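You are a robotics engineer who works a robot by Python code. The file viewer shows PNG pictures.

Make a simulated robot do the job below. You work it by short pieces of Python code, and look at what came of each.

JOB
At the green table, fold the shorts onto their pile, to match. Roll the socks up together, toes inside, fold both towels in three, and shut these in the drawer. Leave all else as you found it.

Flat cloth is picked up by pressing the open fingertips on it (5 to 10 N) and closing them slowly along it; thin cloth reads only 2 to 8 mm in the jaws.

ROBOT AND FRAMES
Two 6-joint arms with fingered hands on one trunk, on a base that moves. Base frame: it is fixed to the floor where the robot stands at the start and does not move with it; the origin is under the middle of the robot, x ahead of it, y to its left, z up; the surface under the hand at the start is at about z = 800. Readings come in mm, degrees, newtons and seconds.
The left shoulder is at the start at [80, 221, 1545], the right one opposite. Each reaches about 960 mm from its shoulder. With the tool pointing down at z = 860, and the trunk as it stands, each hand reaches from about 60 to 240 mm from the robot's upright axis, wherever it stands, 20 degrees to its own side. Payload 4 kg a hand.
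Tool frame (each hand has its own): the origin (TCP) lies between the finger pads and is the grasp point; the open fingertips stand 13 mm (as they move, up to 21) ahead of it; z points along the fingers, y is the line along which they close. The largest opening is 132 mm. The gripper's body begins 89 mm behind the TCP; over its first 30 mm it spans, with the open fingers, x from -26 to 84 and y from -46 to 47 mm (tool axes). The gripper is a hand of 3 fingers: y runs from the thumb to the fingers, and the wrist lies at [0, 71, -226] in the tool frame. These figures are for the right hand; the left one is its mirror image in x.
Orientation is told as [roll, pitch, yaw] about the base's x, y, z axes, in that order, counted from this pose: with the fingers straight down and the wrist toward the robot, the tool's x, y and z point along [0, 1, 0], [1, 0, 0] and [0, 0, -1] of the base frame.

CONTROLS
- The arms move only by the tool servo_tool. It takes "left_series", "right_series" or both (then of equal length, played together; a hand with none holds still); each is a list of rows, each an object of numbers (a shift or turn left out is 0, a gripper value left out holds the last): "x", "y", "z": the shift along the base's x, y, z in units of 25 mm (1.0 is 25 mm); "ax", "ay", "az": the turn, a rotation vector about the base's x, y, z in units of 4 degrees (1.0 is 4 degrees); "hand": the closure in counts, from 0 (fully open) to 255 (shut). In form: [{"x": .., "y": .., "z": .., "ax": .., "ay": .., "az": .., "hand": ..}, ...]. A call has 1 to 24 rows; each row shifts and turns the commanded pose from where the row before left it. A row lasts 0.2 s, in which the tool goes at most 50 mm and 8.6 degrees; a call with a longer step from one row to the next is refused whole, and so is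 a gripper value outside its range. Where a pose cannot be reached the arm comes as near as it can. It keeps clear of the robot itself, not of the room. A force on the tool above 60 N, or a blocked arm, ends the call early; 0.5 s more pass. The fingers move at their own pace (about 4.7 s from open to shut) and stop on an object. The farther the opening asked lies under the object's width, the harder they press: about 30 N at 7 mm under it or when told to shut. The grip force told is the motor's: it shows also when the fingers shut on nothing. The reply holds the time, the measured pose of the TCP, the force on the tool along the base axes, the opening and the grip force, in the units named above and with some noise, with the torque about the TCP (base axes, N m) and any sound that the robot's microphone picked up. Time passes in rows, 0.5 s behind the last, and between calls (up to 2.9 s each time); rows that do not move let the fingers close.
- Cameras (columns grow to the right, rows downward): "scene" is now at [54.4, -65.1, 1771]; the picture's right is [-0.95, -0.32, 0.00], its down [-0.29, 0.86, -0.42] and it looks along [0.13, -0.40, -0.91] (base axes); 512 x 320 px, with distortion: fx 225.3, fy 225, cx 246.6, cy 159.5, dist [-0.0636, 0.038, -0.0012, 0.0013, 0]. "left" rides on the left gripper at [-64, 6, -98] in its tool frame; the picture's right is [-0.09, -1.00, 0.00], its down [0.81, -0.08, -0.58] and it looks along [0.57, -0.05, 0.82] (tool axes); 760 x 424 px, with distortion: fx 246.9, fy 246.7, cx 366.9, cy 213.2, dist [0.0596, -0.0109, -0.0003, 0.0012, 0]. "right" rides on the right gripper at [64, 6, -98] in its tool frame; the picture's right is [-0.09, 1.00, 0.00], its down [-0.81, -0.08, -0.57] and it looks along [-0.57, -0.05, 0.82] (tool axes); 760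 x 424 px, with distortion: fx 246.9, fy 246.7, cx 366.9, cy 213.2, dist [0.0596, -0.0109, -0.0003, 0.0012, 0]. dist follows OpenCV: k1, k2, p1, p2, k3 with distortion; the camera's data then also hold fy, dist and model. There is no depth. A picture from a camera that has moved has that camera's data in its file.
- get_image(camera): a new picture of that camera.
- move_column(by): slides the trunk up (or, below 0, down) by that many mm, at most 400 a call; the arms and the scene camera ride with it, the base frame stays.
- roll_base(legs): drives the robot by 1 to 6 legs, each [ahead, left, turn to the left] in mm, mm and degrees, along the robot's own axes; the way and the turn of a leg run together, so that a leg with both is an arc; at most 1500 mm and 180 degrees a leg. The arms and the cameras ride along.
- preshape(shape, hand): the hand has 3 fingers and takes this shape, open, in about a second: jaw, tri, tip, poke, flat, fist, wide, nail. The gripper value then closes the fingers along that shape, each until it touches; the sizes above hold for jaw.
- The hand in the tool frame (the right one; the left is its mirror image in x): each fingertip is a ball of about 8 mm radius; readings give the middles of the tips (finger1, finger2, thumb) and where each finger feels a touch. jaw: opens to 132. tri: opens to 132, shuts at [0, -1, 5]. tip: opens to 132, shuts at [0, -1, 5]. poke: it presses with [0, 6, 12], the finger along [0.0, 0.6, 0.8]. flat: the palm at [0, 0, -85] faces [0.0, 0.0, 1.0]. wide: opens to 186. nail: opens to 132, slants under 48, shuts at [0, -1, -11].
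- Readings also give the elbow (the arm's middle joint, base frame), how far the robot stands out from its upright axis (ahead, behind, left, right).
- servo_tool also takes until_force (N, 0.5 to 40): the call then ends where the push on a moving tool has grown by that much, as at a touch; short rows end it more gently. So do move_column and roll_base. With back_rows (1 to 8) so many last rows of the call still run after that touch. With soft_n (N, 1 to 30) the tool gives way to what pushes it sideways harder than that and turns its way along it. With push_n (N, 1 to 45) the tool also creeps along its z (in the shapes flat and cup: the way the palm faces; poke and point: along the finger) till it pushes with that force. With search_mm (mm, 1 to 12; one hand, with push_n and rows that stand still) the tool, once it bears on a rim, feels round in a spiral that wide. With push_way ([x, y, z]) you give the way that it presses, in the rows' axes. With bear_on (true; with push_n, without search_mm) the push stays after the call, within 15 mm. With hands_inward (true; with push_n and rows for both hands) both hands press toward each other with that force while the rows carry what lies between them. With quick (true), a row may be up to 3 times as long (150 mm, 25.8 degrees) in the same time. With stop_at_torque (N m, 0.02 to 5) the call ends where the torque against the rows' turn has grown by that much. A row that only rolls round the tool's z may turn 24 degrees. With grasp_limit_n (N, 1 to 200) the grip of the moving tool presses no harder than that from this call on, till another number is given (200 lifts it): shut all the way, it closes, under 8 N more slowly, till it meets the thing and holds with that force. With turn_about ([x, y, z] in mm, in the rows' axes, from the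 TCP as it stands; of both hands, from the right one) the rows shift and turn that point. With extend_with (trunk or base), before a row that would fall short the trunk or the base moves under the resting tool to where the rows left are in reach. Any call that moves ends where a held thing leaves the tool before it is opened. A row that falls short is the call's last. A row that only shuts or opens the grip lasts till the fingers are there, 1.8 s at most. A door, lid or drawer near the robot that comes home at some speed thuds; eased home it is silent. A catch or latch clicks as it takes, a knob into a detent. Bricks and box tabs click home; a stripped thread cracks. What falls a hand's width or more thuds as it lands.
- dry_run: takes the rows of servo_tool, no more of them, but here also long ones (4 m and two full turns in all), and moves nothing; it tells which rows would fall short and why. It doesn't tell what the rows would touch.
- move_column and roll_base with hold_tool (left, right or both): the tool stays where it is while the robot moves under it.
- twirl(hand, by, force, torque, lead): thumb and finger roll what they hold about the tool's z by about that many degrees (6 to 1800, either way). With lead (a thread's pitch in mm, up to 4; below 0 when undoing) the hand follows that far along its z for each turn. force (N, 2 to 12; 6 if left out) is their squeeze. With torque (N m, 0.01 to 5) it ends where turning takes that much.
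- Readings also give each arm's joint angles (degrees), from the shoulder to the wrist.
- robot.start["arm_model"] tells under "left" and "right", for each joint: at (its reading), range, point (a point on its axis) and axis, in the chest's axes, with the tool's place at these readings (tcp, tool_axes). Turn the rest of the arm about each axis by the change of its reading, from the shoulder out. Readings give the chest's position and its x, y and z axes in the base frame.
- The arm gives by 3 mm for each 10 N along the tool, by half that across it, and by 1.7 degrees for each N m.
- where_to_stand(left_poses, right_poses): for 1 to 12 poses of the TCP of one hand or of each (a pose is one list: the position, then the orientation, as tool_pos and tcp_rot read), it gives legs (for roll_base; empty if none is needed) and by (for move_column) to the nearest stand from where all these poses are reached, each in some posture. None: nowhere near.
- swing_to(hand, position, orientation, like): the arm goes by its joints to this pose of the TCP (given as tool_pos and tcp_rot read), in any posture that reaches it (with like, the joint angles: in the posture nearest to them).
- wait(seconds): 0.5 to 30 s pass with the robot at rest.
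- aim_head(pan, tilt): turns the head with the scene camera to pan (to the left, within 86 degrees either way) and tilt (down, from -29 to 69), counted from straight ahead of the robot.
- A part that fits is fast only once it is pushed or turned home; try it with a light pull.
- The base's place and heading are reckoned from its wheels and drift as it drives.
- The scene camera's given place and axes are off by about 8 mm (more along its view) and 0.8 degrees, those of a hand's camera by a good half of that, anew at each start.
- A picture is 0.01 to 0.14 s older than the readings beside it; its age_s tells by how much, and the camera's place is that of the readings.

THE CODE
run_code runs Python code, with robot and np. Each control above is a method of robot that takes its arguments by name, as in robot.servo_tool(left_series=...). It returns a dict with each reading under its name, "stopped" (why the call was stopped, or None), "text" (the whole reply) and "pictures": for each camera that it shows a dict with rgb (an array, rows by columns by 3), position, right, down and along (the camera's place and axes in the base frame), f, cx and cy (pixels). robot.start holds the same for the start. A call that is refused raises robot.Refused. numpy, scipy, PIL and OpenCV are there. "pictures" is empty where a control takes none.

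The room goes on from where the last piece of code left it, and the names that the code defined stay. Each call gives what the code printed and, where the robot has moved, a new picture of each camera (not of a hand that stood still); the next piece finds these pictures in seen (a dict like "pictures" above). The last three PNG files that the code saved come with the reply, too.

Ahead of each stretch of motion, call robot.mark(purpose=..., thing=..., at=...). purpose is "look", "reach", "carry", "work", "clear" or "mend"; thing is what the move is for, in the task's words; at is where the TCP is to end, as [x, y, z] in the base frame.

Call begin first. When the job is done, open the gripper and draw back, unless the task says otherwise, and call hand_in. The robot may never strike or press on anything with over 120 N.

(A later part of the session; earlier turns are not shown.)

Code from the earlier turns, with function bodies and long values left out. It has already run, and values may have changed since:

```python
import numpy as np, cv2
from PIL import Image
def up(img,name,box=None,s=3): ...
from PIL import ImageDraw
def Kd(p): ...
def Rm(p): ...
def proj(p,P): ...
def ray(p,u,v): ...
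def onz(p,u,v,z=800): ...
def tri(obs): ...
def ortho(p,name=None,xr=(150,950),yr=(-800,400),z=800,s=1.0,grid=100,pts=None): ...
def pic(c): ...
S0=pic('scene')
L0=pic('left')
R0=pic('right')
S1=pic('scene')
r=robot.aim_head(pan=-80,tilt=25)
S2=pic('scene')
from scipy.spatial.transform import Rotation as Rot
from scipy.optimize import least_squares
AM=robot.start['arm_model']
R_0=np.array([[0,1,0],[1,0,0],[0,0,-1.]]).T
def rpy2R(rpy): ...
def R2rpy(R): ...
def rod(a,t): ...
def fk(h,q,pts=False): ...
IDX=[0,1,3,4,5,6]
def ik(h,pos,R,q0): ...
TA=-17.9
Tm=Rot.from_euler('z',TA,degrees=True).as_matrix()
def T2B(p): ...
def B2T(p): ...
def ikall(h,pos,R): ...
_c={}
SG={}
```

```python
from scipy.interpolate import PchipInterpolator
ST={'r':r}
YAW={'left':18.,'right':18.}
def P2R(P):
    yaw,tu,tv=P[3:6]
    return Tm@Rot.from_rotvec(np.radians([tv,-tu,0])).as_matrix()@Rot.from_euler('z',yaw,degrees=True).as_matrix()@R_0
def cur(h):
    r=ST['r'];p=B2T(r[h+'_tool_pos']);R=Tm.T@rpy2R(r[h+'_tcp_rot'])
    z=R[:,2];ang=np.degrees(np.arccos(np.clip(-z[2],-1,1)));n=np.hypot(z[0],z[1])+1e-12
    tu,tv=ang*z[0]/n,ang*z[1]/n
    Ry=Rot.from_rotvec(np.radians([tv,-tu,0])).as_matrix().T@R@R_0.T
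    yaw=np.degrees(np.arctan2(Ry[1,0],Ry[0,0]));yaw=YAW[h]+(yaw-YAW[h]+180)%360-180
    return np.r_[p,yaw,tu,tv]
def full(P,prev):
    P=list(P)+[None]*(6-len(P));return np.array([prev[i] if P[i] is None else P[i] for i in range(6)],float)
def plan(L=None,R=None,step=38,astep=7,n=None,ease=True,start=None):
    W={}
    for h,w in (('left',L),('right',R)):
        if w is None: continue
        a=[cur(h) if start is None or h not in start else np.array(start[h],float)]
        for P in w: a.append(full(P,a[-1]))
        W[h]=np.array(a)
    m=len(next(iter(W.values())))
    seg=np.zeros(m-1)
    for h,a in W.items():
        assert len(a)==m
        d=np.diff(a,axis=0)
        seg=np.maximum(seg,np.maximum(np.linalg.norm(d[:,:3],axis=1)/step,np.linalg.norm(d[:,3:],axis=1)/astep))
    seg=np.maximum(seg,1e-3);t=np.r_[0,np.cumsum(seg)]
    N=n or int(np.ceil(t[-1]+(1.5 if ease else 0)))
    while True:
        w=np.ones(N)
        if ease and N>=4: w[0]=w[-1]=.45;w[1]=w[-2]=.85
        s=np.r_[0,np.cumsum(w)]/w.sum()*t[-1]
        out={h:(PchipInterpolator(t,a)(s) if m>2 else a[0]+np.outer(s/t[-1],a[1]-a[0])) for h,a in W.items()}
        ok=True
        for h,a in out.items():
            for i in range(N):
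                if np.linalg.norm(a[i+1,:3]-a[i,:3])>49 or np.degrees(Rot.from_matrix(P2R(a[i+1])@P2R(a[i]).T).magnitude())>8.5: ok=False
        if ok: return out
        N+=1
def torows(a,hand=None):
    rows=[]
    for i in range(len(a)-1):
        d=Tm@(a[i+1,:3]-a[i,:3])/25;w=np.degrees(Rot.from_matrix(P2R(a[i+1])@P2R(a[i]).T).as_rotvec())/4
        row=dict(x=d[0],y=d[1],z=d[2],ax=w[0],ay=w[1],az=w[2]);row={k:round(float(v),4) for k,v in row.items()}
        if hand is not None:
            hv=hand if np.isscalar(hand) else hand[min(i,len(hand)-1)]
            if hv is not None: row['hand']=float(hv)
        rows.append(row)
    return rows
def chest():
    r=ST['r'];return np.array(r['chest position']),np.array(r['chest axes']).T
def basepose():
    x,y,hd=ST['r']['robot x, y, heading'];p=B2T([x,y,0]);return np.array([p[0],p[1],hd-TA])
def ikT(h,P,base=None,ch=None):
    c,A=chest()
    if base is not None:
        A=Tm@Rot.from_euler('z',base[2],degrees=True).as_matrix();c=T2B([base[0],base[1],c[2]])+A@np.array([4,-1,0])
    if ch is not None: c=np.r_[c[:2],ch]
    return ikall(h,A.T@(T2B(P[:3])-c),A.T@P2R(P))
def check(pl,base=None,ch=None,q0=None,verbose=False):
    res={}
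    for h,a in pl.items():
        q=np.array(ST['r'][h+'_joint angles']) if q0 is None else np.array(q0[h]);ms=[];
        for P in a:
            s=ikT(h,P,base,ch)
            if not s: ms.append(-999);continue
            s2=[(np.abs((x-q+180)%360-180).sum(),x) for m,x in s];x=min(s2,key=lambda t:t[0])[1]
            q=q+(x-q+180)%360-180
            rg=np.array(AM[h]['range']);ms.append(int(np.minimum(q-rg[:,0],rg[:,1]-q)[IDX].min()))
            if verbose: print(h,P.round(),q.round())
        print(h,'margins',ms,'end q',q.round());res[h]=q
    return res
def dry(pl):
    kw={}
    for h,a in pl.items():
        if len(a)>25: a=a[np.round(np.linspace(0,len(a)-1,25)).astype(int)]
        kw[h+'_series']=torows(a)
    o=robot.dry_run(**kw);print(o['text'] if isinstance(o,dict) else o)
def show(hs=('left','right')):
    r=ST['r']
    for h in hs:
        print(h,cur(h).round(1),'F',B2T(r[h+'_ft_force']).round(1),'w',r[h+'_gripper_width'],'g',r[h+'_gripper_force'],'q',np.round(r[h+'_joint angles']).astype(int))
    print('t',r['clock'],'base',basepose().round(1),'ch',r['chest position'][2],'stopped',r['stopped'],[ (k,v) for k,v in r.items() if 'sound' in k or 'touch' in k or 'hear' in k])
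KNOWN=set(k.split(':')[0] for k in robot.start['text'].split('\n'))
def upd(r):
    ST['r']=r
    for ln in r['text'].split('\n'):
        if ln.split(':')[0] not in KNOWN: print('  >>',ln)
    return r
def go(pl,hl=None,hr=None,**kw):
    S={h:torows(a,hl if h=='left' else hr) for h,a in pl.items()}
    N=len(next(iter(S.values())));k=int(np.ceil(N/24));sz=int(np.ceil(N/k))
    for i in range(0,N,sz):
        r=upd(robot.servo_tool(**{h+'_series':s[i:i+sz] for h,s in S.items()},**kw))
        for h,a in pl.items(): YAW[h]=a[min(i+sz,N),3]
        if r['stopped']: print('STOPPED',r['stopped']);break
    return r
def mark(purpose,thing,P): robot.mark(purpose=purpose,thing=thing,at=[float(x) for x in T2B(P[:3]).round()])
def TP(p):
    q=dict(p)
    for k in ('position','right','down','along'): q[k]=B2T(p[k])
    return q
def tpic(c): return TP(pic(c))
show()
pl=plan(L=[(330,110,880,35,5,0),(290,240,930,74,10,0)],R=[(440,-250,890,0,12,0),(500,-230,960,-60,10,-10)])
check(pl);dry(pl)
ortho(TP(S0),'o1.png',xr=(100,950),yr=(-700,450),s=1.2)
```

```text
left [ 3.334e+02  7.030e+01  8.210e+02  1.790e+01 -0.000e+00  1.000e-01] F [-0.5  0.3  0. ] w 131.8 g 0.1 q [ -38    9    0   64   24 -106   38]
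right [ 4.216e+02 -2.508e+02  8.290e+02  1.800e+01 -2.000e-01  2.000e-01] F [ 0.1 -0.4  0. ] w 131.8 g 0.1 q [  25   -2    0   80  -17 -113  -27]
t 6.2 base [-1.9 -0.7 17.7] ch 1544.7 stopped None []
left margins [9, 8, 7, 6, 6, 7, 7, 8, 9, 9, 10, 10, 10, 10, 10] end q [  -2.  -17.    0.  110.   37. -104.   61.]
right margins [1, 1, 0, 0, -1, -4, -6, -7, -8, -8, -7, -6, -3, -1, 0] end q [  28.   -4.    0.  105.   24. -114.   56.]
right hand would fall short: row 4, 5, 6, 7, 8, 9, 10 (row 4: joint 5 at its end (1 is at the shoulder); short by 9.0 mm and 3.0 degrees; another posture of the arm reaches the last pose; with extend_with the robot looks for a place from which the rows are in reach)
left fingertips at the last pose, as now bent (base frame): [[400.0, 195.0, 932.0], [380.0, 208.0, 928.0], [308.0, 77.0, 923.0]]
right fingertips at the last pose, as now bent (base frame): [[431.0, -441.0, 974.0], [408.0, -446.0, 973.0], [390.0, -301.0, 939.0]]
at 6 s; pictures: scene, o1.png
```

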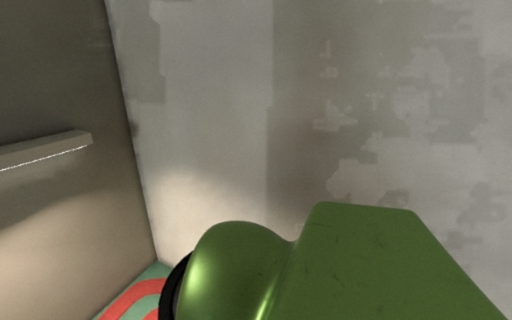

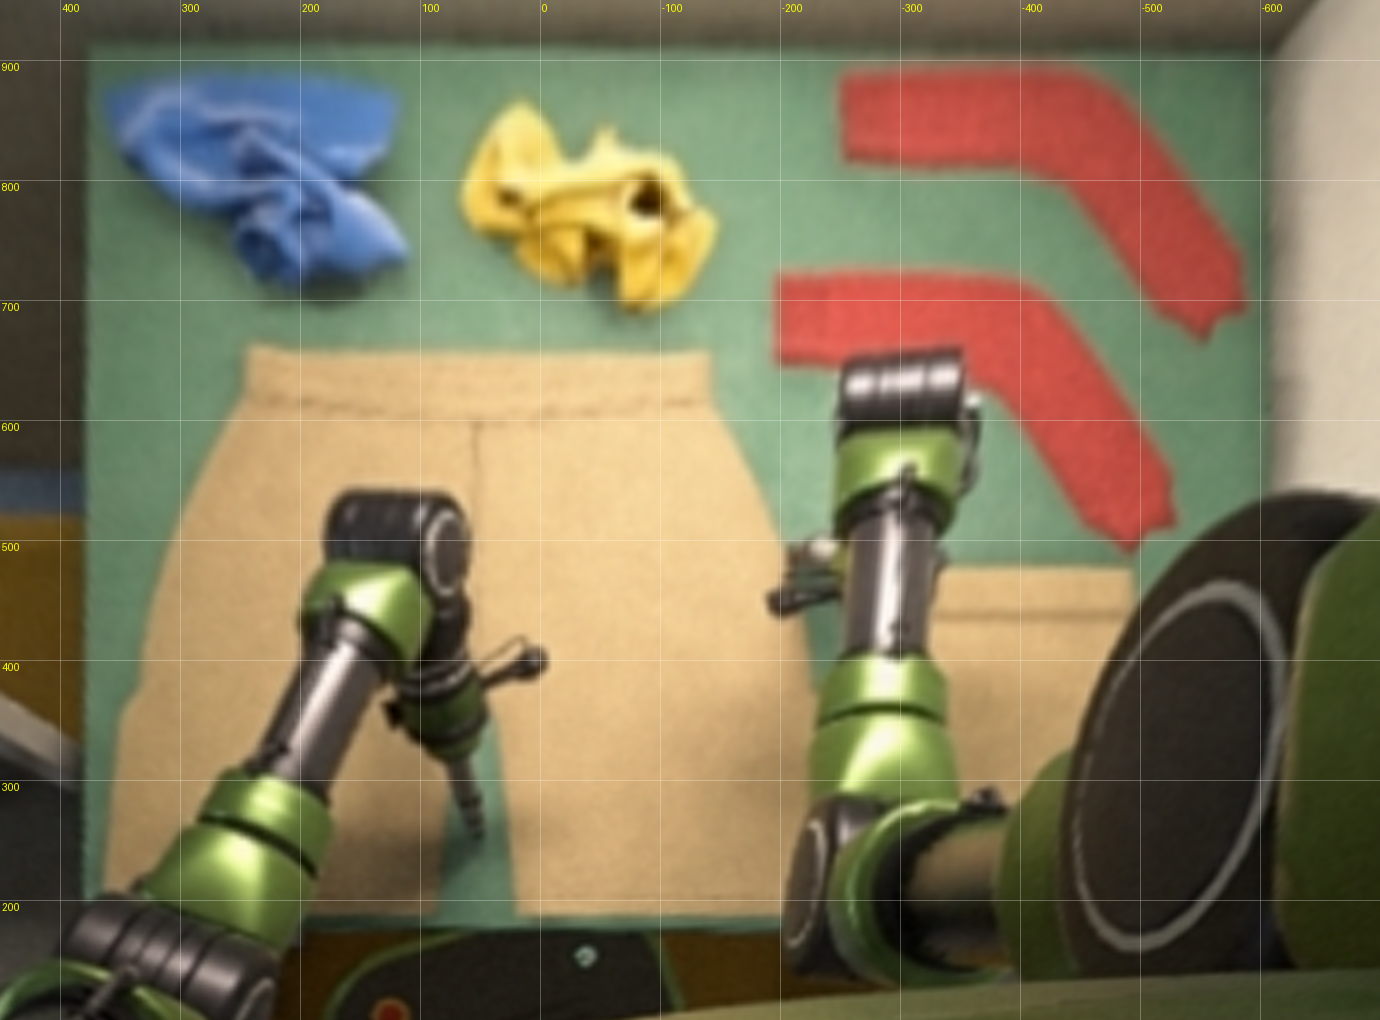

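```python
pl=plan(L=[(330,110,880,35,5,0),(300,230,930,74,10,0)],R=[(435,-250,880,10,16,0),(470,-230,980,-30,28,0)])
check(pl);dry(pl)
up(R0['rgb'],'r.png',box=(0,200,560,424),s=2.5)
```

```text
left margins [9, 8, 7, 6, 7, 7, 8, 9, 10, 11, 11, 12] end q [  -5.  -16.    0.  109.   38. -103.   63.]
right margins [1, 2, 4, 5, 5, 5, 4, 3, 2, 1, 1, 0] end q [  34.  -14.    0.  117.   17. -114.   15.]
every row is in reach
left fingertips at the last pose, as now bent (base frame): [[407.0, 182.0, 931.0], [387.0, 195.0, 927.0], [314.0, 65.0, 923.0]]
right fingertips at the last pose, as now bent (base frame): [[429.0, -408.0, 1009.0], [412.0, -424.0, 1004.0], [335.0, -310.0, 946.0]]
at 6 s; pictures: scene, r.png
```

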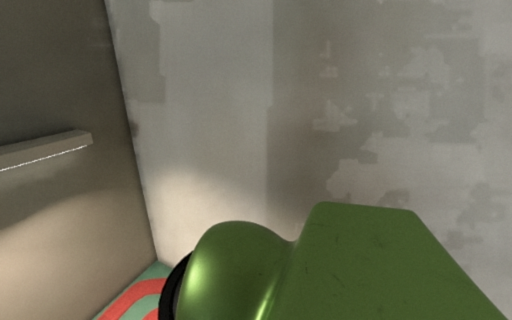

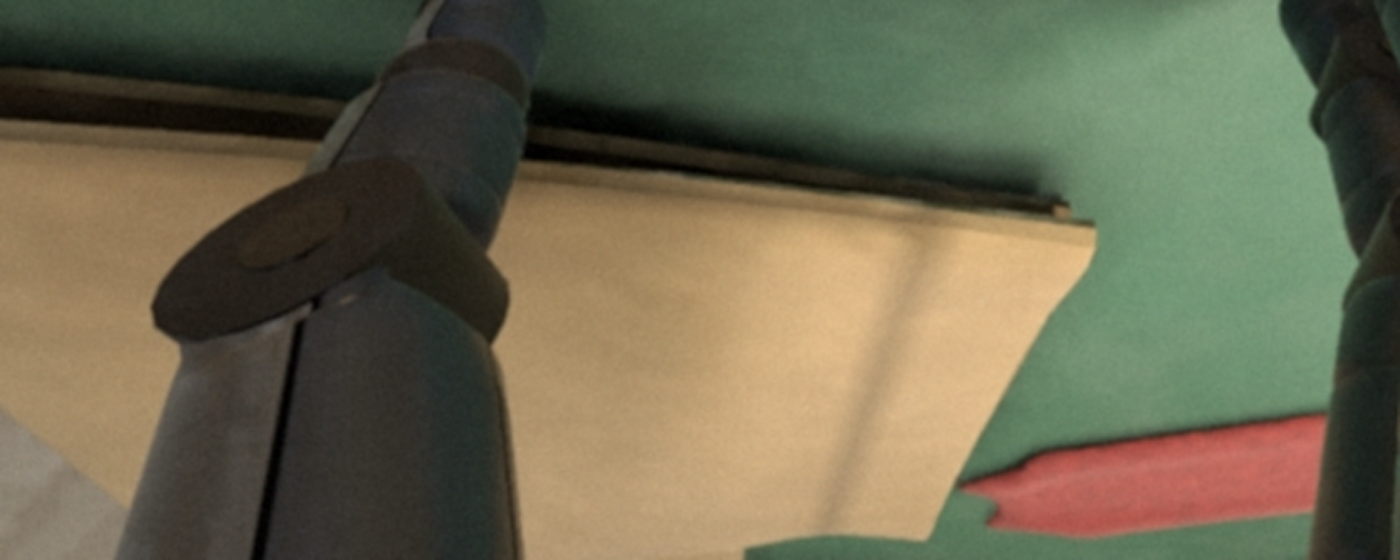

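```python
mark("look","pile of shorts",(470,-230,980))
upd(robot.aim_head(pan=-22,tilt=62))
go(pl,hl=110,hr=110)
show()
S3=tpic('scene');R1=tpic('right');L1=tpic('left')
ortho(S3,'o1.png',xr=(100,950),yr=(-700,450),s=1.2)
ortho(R1,'o2.png',xr=(100,650),yr=(-700,-150),s=1.8,z=815,grid=50)
print(ST['r']['left_fingertips'],ST['r']['right_fingertips'])
```

```text
>> left joints allow a turn about the tool's z of: [20.0, -100.0]
  >> right joints allow a turn about the tool's z of: [80.0, -160.0]
left [2.993e+02 2.304e+02 9.304e+02 7.390e+01 9.900e+00 1.000e-01] F [-0.2 -0.2 -0.2] w 74.9 g 0.0 q [  -5  -16    0  109   37 -103   63]
right [ 4.694e+02 -2.295e+02  9.807e+02 -3.020e+01  2.790e+01 -1.000e-01] F [ 0.1 -1.3 -0.9] w 74.6 g 0.1 q [  34  -15    0  117   17 -114   15]
t 11.4 base [-1.9 -0.7 17.7] ch 1544.7 stopped None []
[[-12.1, 44.5, 5.5], [12.1, 45.3, 5.9], [-0.9, -46.2, 4.4]] [[12.1, 44.6, 5.2], [-11.4, 45.6, 4.4], [-0.7, -46.3, 3.6]]
at 11 s; pictures: scene, right, left, o1.png, o2.png
```

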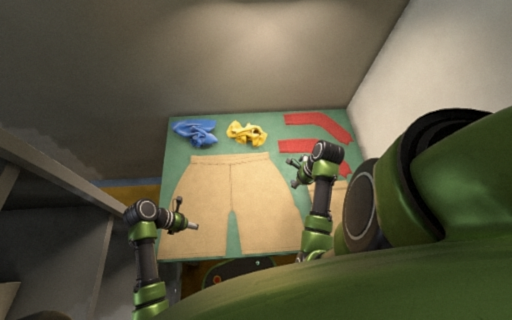

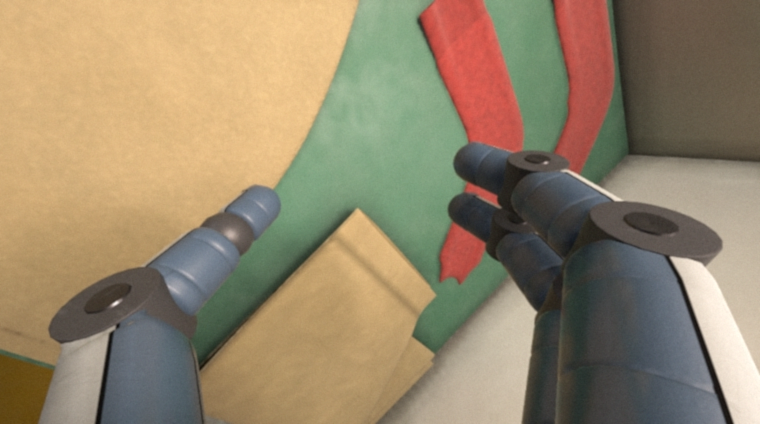

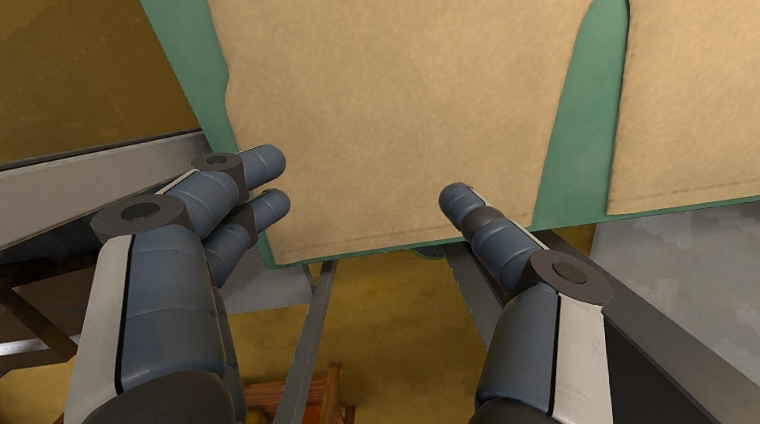

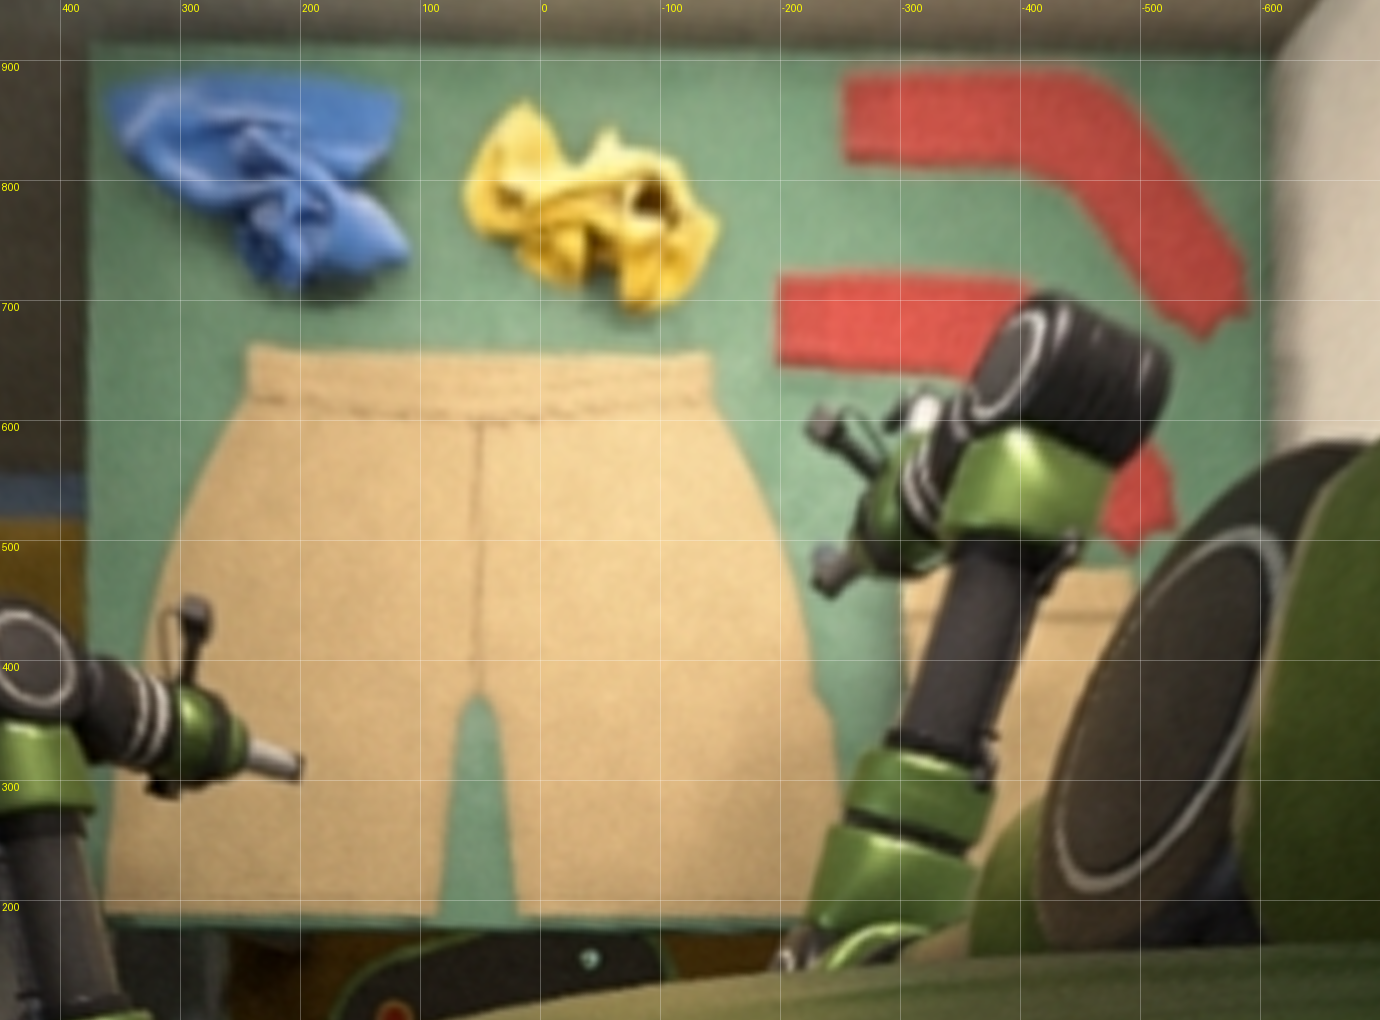

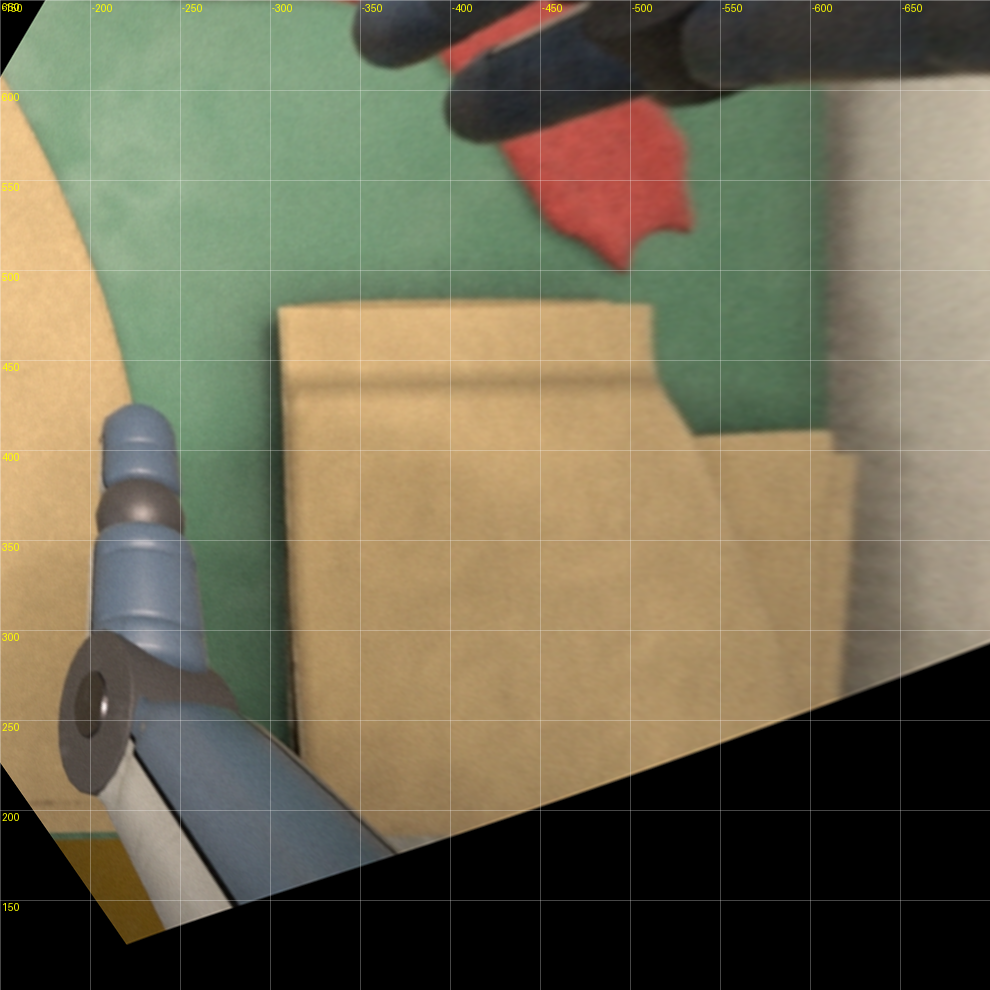

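```python
def zoom(p,name,box,s=4,tick=20):
    img=p['rgb'][box[1]:box[3],box[0]:box[2]]
    I=Image.fromarray(cv2.resize(np.ascontiguousarray(img),None,fx=s,fy=s,interpolation=cv2.INTER_CUBIC));d=ImageDraw.Draw(I,'RGBA')
    for x in range(-(-box[0]//tick)*tick,box[2],tick):
        c=(x-box[0]+.5)*s;d.line([(c,0),(c,I.size[1])],fill=(255,255,255,35));d.text((c+2,2),str(x),fill=(255,255,0,255))
    for y in range(-(-box[1]//tick)*tick,box[3],tick):
        c=(y-box[1]+.5)*s;d.line([(0,c),(I.size[0],c)],fill=(255,255,255,35));d.text((2,c+2),str(y),fill=(255,255,0,255))
    I.save(name)
zoom(R1,'a.png',(180,190,480,424),4)
R0T=TP(R0);L0T=TP(L0);S0T=TP(S0)
print('A',tri([(R0T,438,292),(R1,358,209)]))
print('B',tri([(R0T,372,415),(R1,436,296)]))
print('sock toe',tri([(R0T,384,395),(R1,440,279)]))
print('left hem outer',tri([(L0T,384,412),(L1,277,265)]))
print('right hem inner',tri([(L0T,665,182),(L1,607,214)]))
ortho(L1,'o3.png',xr=(50,550),yr=(-150,500),s=1.8,grid=50)
ortho(R0T,'o2.png',xr=(100,650),yr=(-700,-150),s=1.8,z=825,grid=50)
```

```text
A (array([ 476.84532894, -300.09483971,  830.00594365]), [array([ 0.5, -0.4]), array([-0. ,  0.3])])
B (array([ 478.86158369, -489.11535132,  833.79095918]), [array([-1.2,  0.5]), array([ 0.2, -0.8])])
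sock toe (array([ 499.96403819, -501.0280955 ,  810.22597221]), [array([ 2.6, -1.1]), array([-0.6,  1.9])])
left hem outer (array([183.69942584, 365.6349107 , 799.90112797]), [array([-1. , -0.5]), array([0.5, 1. ])])
right hem inner (array([190.70617138,  10.94889275, 797.52354984]), [array([-3. , -0.3]), array([1.1, 0.7])])
at 11 s; pictures: a.png, o3.png, o2.png
```

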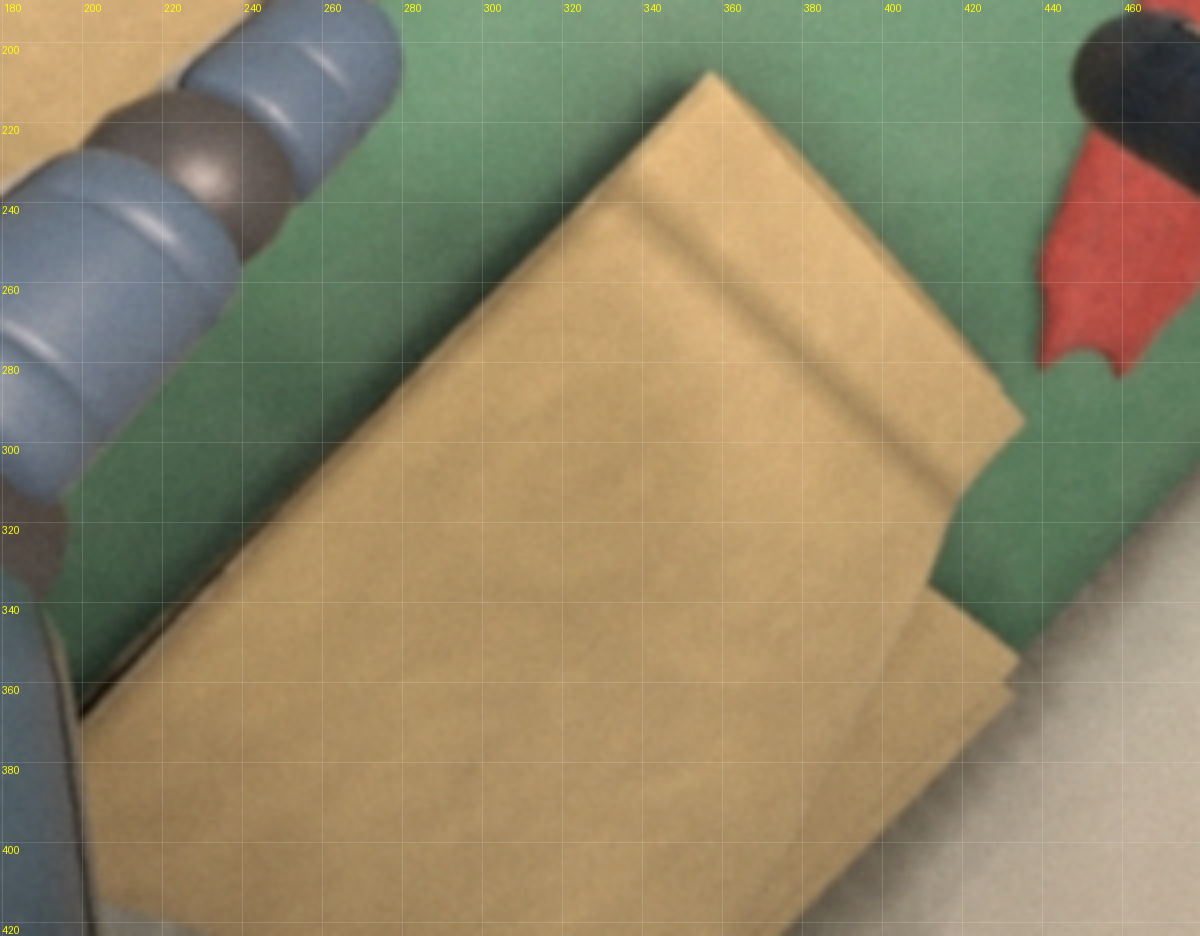

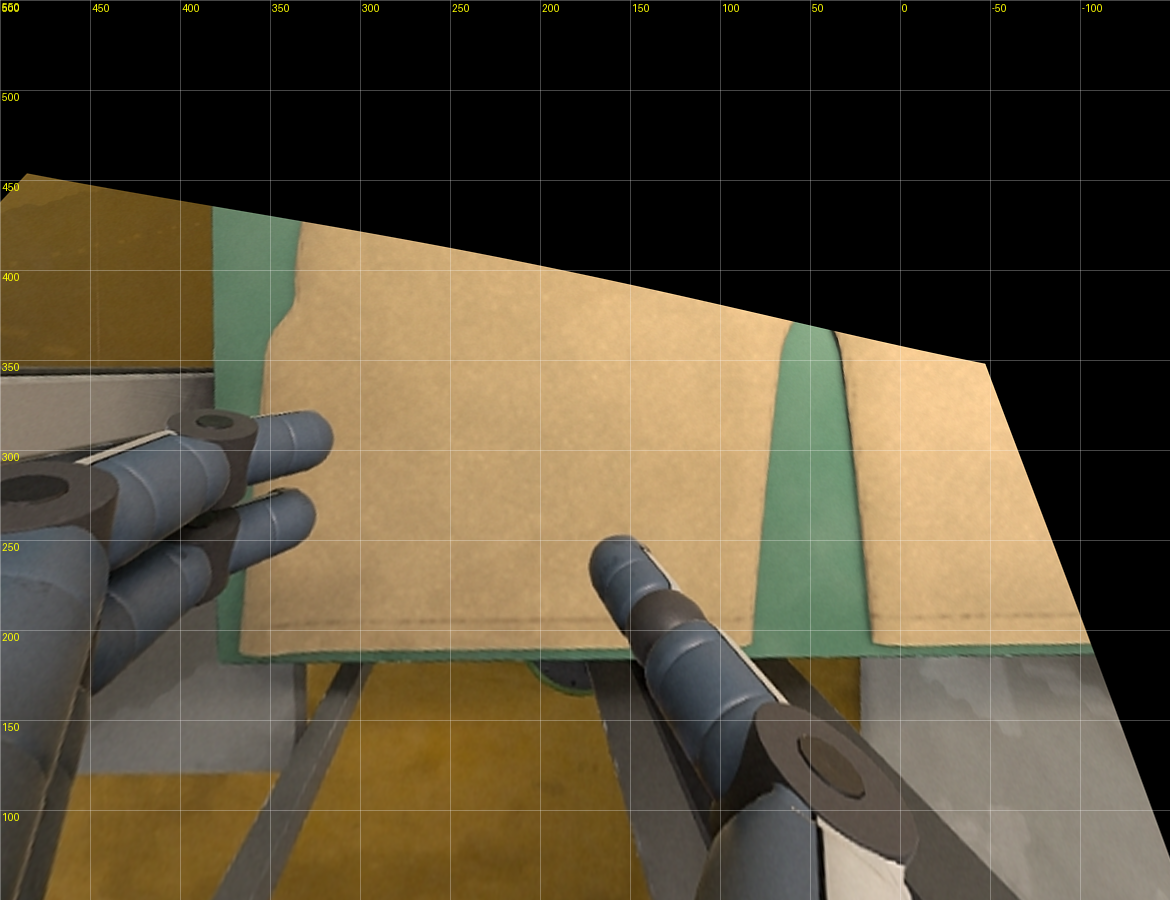

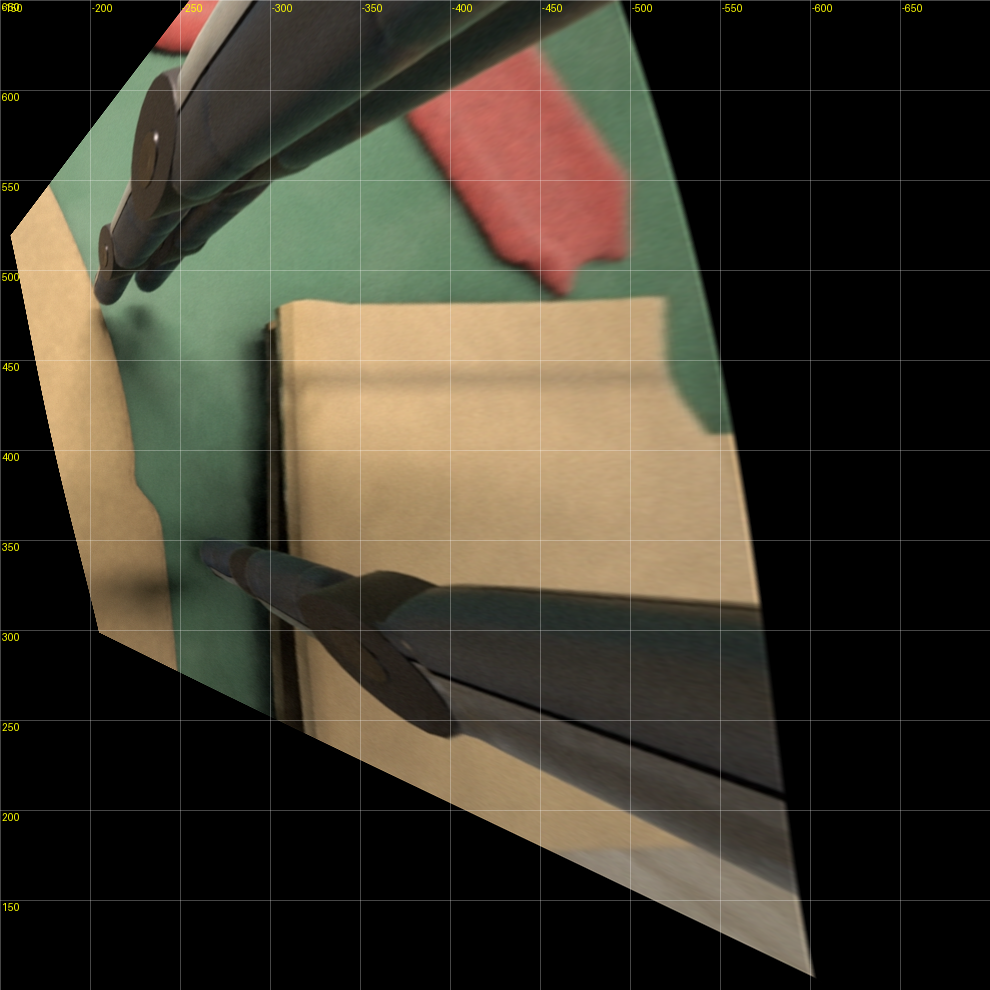

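```python
S1T=TP(S1)
def bright(p,g=0.55):
    q=dict(p);q['rgb']=(255*(p['rgb']/255.)**g).astype(np.uint8);return q
zoom(bright(L1),'a.png',(0,60,480,424),3)
zoom(bright(S3),'b.png',(0,80,260,320),5)
zoom(bright(S1T),'c.png',(60,0,460,320),3.5)
print(L1['position'],S3['position'],S1T['position'])
```

```text
[ 343.61150823  218.38219115 1037.7       ] [ 102.15362011    4.20094019 1774.7       ] [  53.40905381  107.94055295 1816.4       ]
at 11 s; pictures: a.png, b.png, c.png
```

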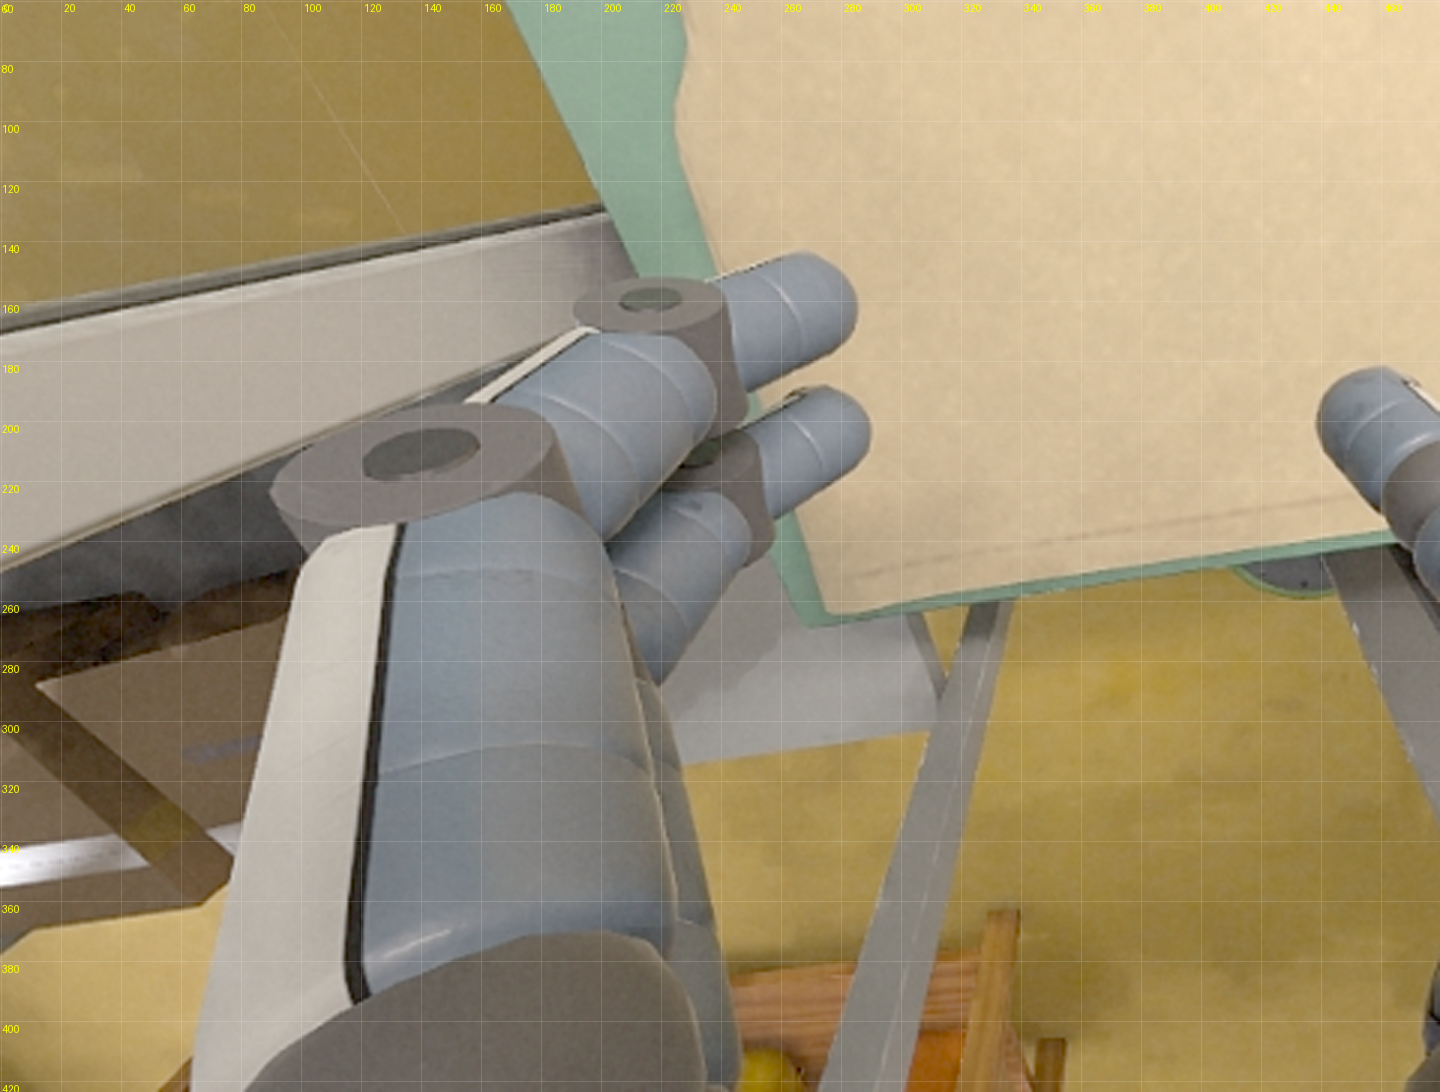

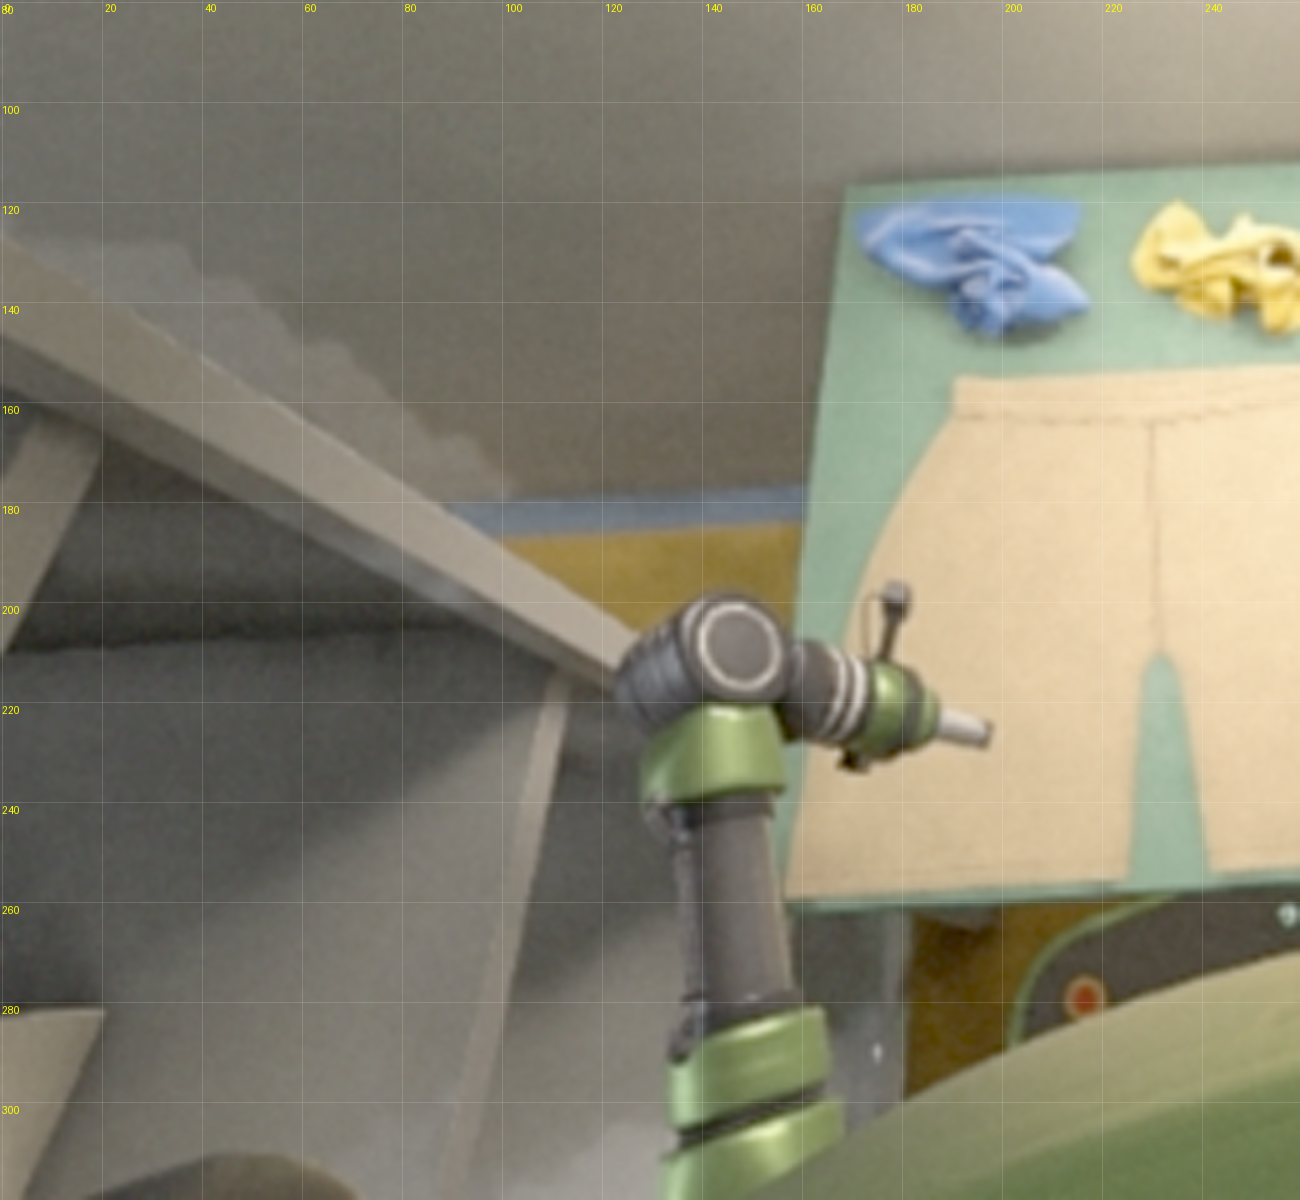

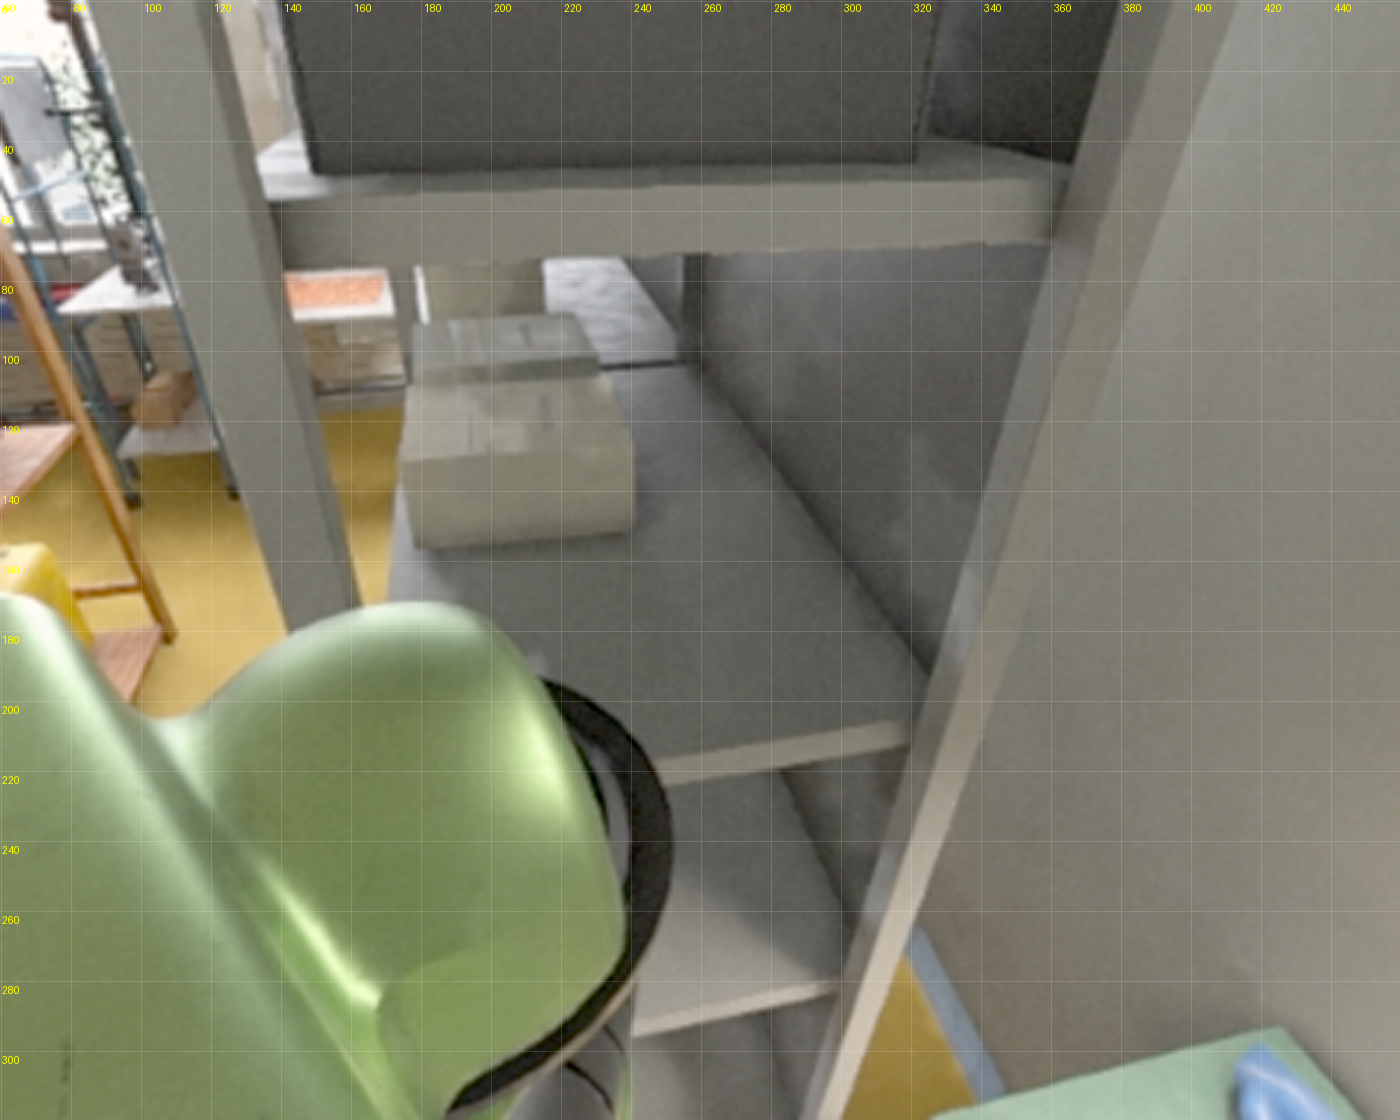

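```python
def az_int(obs):
    A=[];b=[]
    for p,u,v in obs:
        w=ray(p,u,v)[:2];w/=np.linalg.norm(w);n=np.array([-w[1],w[0]]);A.append(n);b.append(n@p['position'][:2])
    return np.linalg.lstsq(np.array(A),np.array(b),rcond=None)[0].round()
print('front post near edge',az_int([(L1,0,250),(L1,160,190),(S3,0,148),(S3,100,202),(S1T,392,0),(S1T,330,200)]))
print('front post far edge',az_int([(L1,0,170),(L1,200,130),(S3,0,127),(S3,100,187),(S1T,411,0),(S1T,342,200)]))
print('rear post',az_int([(L1,300,360),(L1,285,420),(S1T,115,0),(S1T,155,170)]))
print('shelf mid corner',tri([(S3,111,215),(S1T,318,207)]),'upper',tri([(S3,8,162),(S1T,365,51)]))
print('column edges from L1', [ (onz(L1,u,v,700).round()) for u,v in ((441,246),(480,330),(465,242),(610,290),(760,400),(592,270))])
print('base outline S0 z=250/300',[onz(S0T,u/3,v/3,250).round() for u,v in ((605,930),(620,870),(690,835),(835,845),(845,895))])
print('base rear L1',onz(L1,432,259,250).round(),onz(L1,412,250,250).round())
```

```text
front post near edge [309. 403.]
front post far edge [345. 408.]
rear post [-24. 408.]
shelf mid corner (array([  53.00976409,   16.7995879 , 1851.3330248 ]), [array([-10111., -10215.]), array([-10318., -10207.])]) upper (array([  51.0819143 ,   18.44185257, 1809.15264791]), [array([-10008., -10162.]), array([-10365., -10051.])])
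column edges from L1 [array([112., 154., 700.]), array([-83.,  97., 700.]), array([113., 118., 700.]), array([ -13., -101.,  700.]), array([-333., -413.,  700.]), array([ 32., -69., 700.])]
base outline S0 z=250/300 [array([ 27., 269., 250.]), array([130., 254., 250.]), array([201., 120., 250.]), array([ 197., -174.,  250.]), array([ 110., -192.,  250.])]
base rear L1 [-250.  106.  250.] [-198.  176.  250.]
at 11 s; pictures: none, as the robot has not moved
```

```python
def onv(p,u,v,vv):
    w=ray(p,u,v);o=p['position'];return o+w*(vv-o[1])/w[1]
for n,(p,u,v) in dict(a=(S1T,318,207),b=(S1T,250,217),c=(S1T,365,51),d=(S1T,135,57),e=(S1T,298,281),f=(S3,111,215),g=(S3,8,162),h=(S3,88,310)).items(): print(n,onv(p,u,v,410).round())
def best(h,P,base,ch,neg=True):
    s=[(m,q) for m,q in ikT(h,np.array(P,float),base,ch) if q[5]<0 or not neg]
    return (int(s[0][0]),s[0][1].round().astype(int)) if s else (-999,None)
for ch in (1400,1430,1460):
  for b0,b1 in (((0,0,17.7),(0,-250,17.7)),((0,0,17.7),(0,-250,0)),((0,30,17.7),(0,-220,17.7)),((0,0,17.7),(0,-150,0))):
    print(ch,b0,b1,'L',best('left',(212,330,812,-90,0,0),b0,ch),best('left',(212,-225,815,-90,0,0),b1,ch),'R',best('right',(633,210,812,-90,0,0),b0,ch),best('right',(633,-105,815,-90,0,0),b1,ch))
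```

```text
a [ 279.  410. 1448.]
b [ 125.  410. 1454.]
c [ 291.  410. 1763.]
d [ -15.  410. 1767.]
e [ 279.  410. 1118.]
f [ 298.  410. 1094.]
g [ 308.  410. 1432.]
h [  53.  410. 1108.]
1400 (0, 0, 17.7) (0, -250, 17.7) L (25, array([-11, -28,   0, 122, -40, -89, -98])) (-14, array([ -72,   -6,    0,  105,  -29, -130,  -48])) R (44, array([-16,  36,   0,  46,  37, -63, 112])) (44, array([-10,  28,   0,  60,  37, -71, 111]))
1400 (0, 0, 17.7) (0, -250, 0) L (25, array([-11, -28,   0, 122, -40, -89, -98])) (-18, array([ -64,  -13,    0,  112,  -23, -133,  -37])) R (44, array([-16,  36,   0,  46,  37, -63, 112])) (-999, None)
1400 (0, 30, 17.7) (0, -220, 17.7) L (20, array([-19, -28,   0, 122, -40, -94, -91])) (-15, array([ -75,   -2,    0,  101,  -28, -131,  -45])) R (48, array([-13,  32,   0,  53,  37, -67, 112])) (41, array([ -7,  26,   0,  64,  37, -74, 110]))
1400 (0, 0, 17.7) (0, -150, 0) L (25, array([-11, -28,   0, 122, -40, -89, -98])) (-20, array([ -70,    1,    0,   98,  -18, -136,  -28])) R (44, array([-16,  36,   0,  46,  37, -63, 112])) (42, array([-19,  36,   0,  48,  40, -72, 101]))
1430 (0, 0, 17.7) (0, -250, 17.7) L (29, array([-11, -27,   0, 117, -40, -85, -95])) (-10, array([ -72,   -6,    0,  100,  -27, -125,  -45])) R (33, array([-16,  39,   0,  36,  40, -57, 107])) (48, array([-10,  30,   0,  53,  38, -66, 107]))
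1430 (0, 0, 17.7) (0, -250, 0) L (29, array([-11, -27,   0, 117, -40, -85, -95])) (-13, array([ -64,  -13,    0,  107,  -21, -129,  -34])) R (33, array([-16,  39,   0,  36,  40, -57, 107])) (-999, None)
1430 (0, 30, 17.7) (0, -220, 17.7) L (24, array([-19, -28,   0, 117, -40, -91, -88])) (-11, array([ -75,   -2,    0,   96,  -26, -126,  -42])) R (42, array([-13,  34,   0,  45,  39, -62, 107])) (45, array([ -7,  27,   0,  57,  38, -69, 106]))
1430 (0, 0, 17.7) (0, -150, 0) L (29, array([-11, -27,   0, 117, -40, -85, -95])) (-15, array([ -70,    1,    0,   93,  -17, -131,  -26])) R (33, array([-16,  39,   0,  36,  40, -57, 107])) (35, array([-19,  38,   0,  38,  41, -67,  96]))
1460 (0, 0, 17.7) (0, -250, 17.7) L (33, array([-11, -27,   0, 111, -40, -81, -92])) (-5, array([ -72,   -5,    0,   94,  -26, -121,  -43])) R (-999, None) (41, array([-10,  32,   0,  43,  41, -61, 102]))
1460 (0, 0, 17.7) (0, -250, 0) L (33, array([-11, -27,   0, 111, -40, -81, -92])) (-9, array([ -64,  -13,    0,  101,  -20, -124,  -32])) R (-999, None) (-999, None)
1460 (0, 30, 17.7) (0, -220, 17.7) L (28, array([-19, -27,   0, 111, -40, -87, -85])) (-6, array([ -75,   -1,    0,   90,  -24, -122,  -40])) R (30, array([-13,  38,   0,  32,  42, -55, 101])) (47, array([ -7,  29,   0,  49,  40, -65, 102]))
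1460 (0, 0, 17.7) (0, -150, 0) L (33, array([-11, -27,   0, 111, -40, -81, -92])) (-11, array([ -70,    2,    0,   87,  -15, -126,  -25])) R (-999, None) (16, array([-19,  45,   0,  19,  46, -58,  86]))
at 11 s; pictures: none, as the robot has not moved
```

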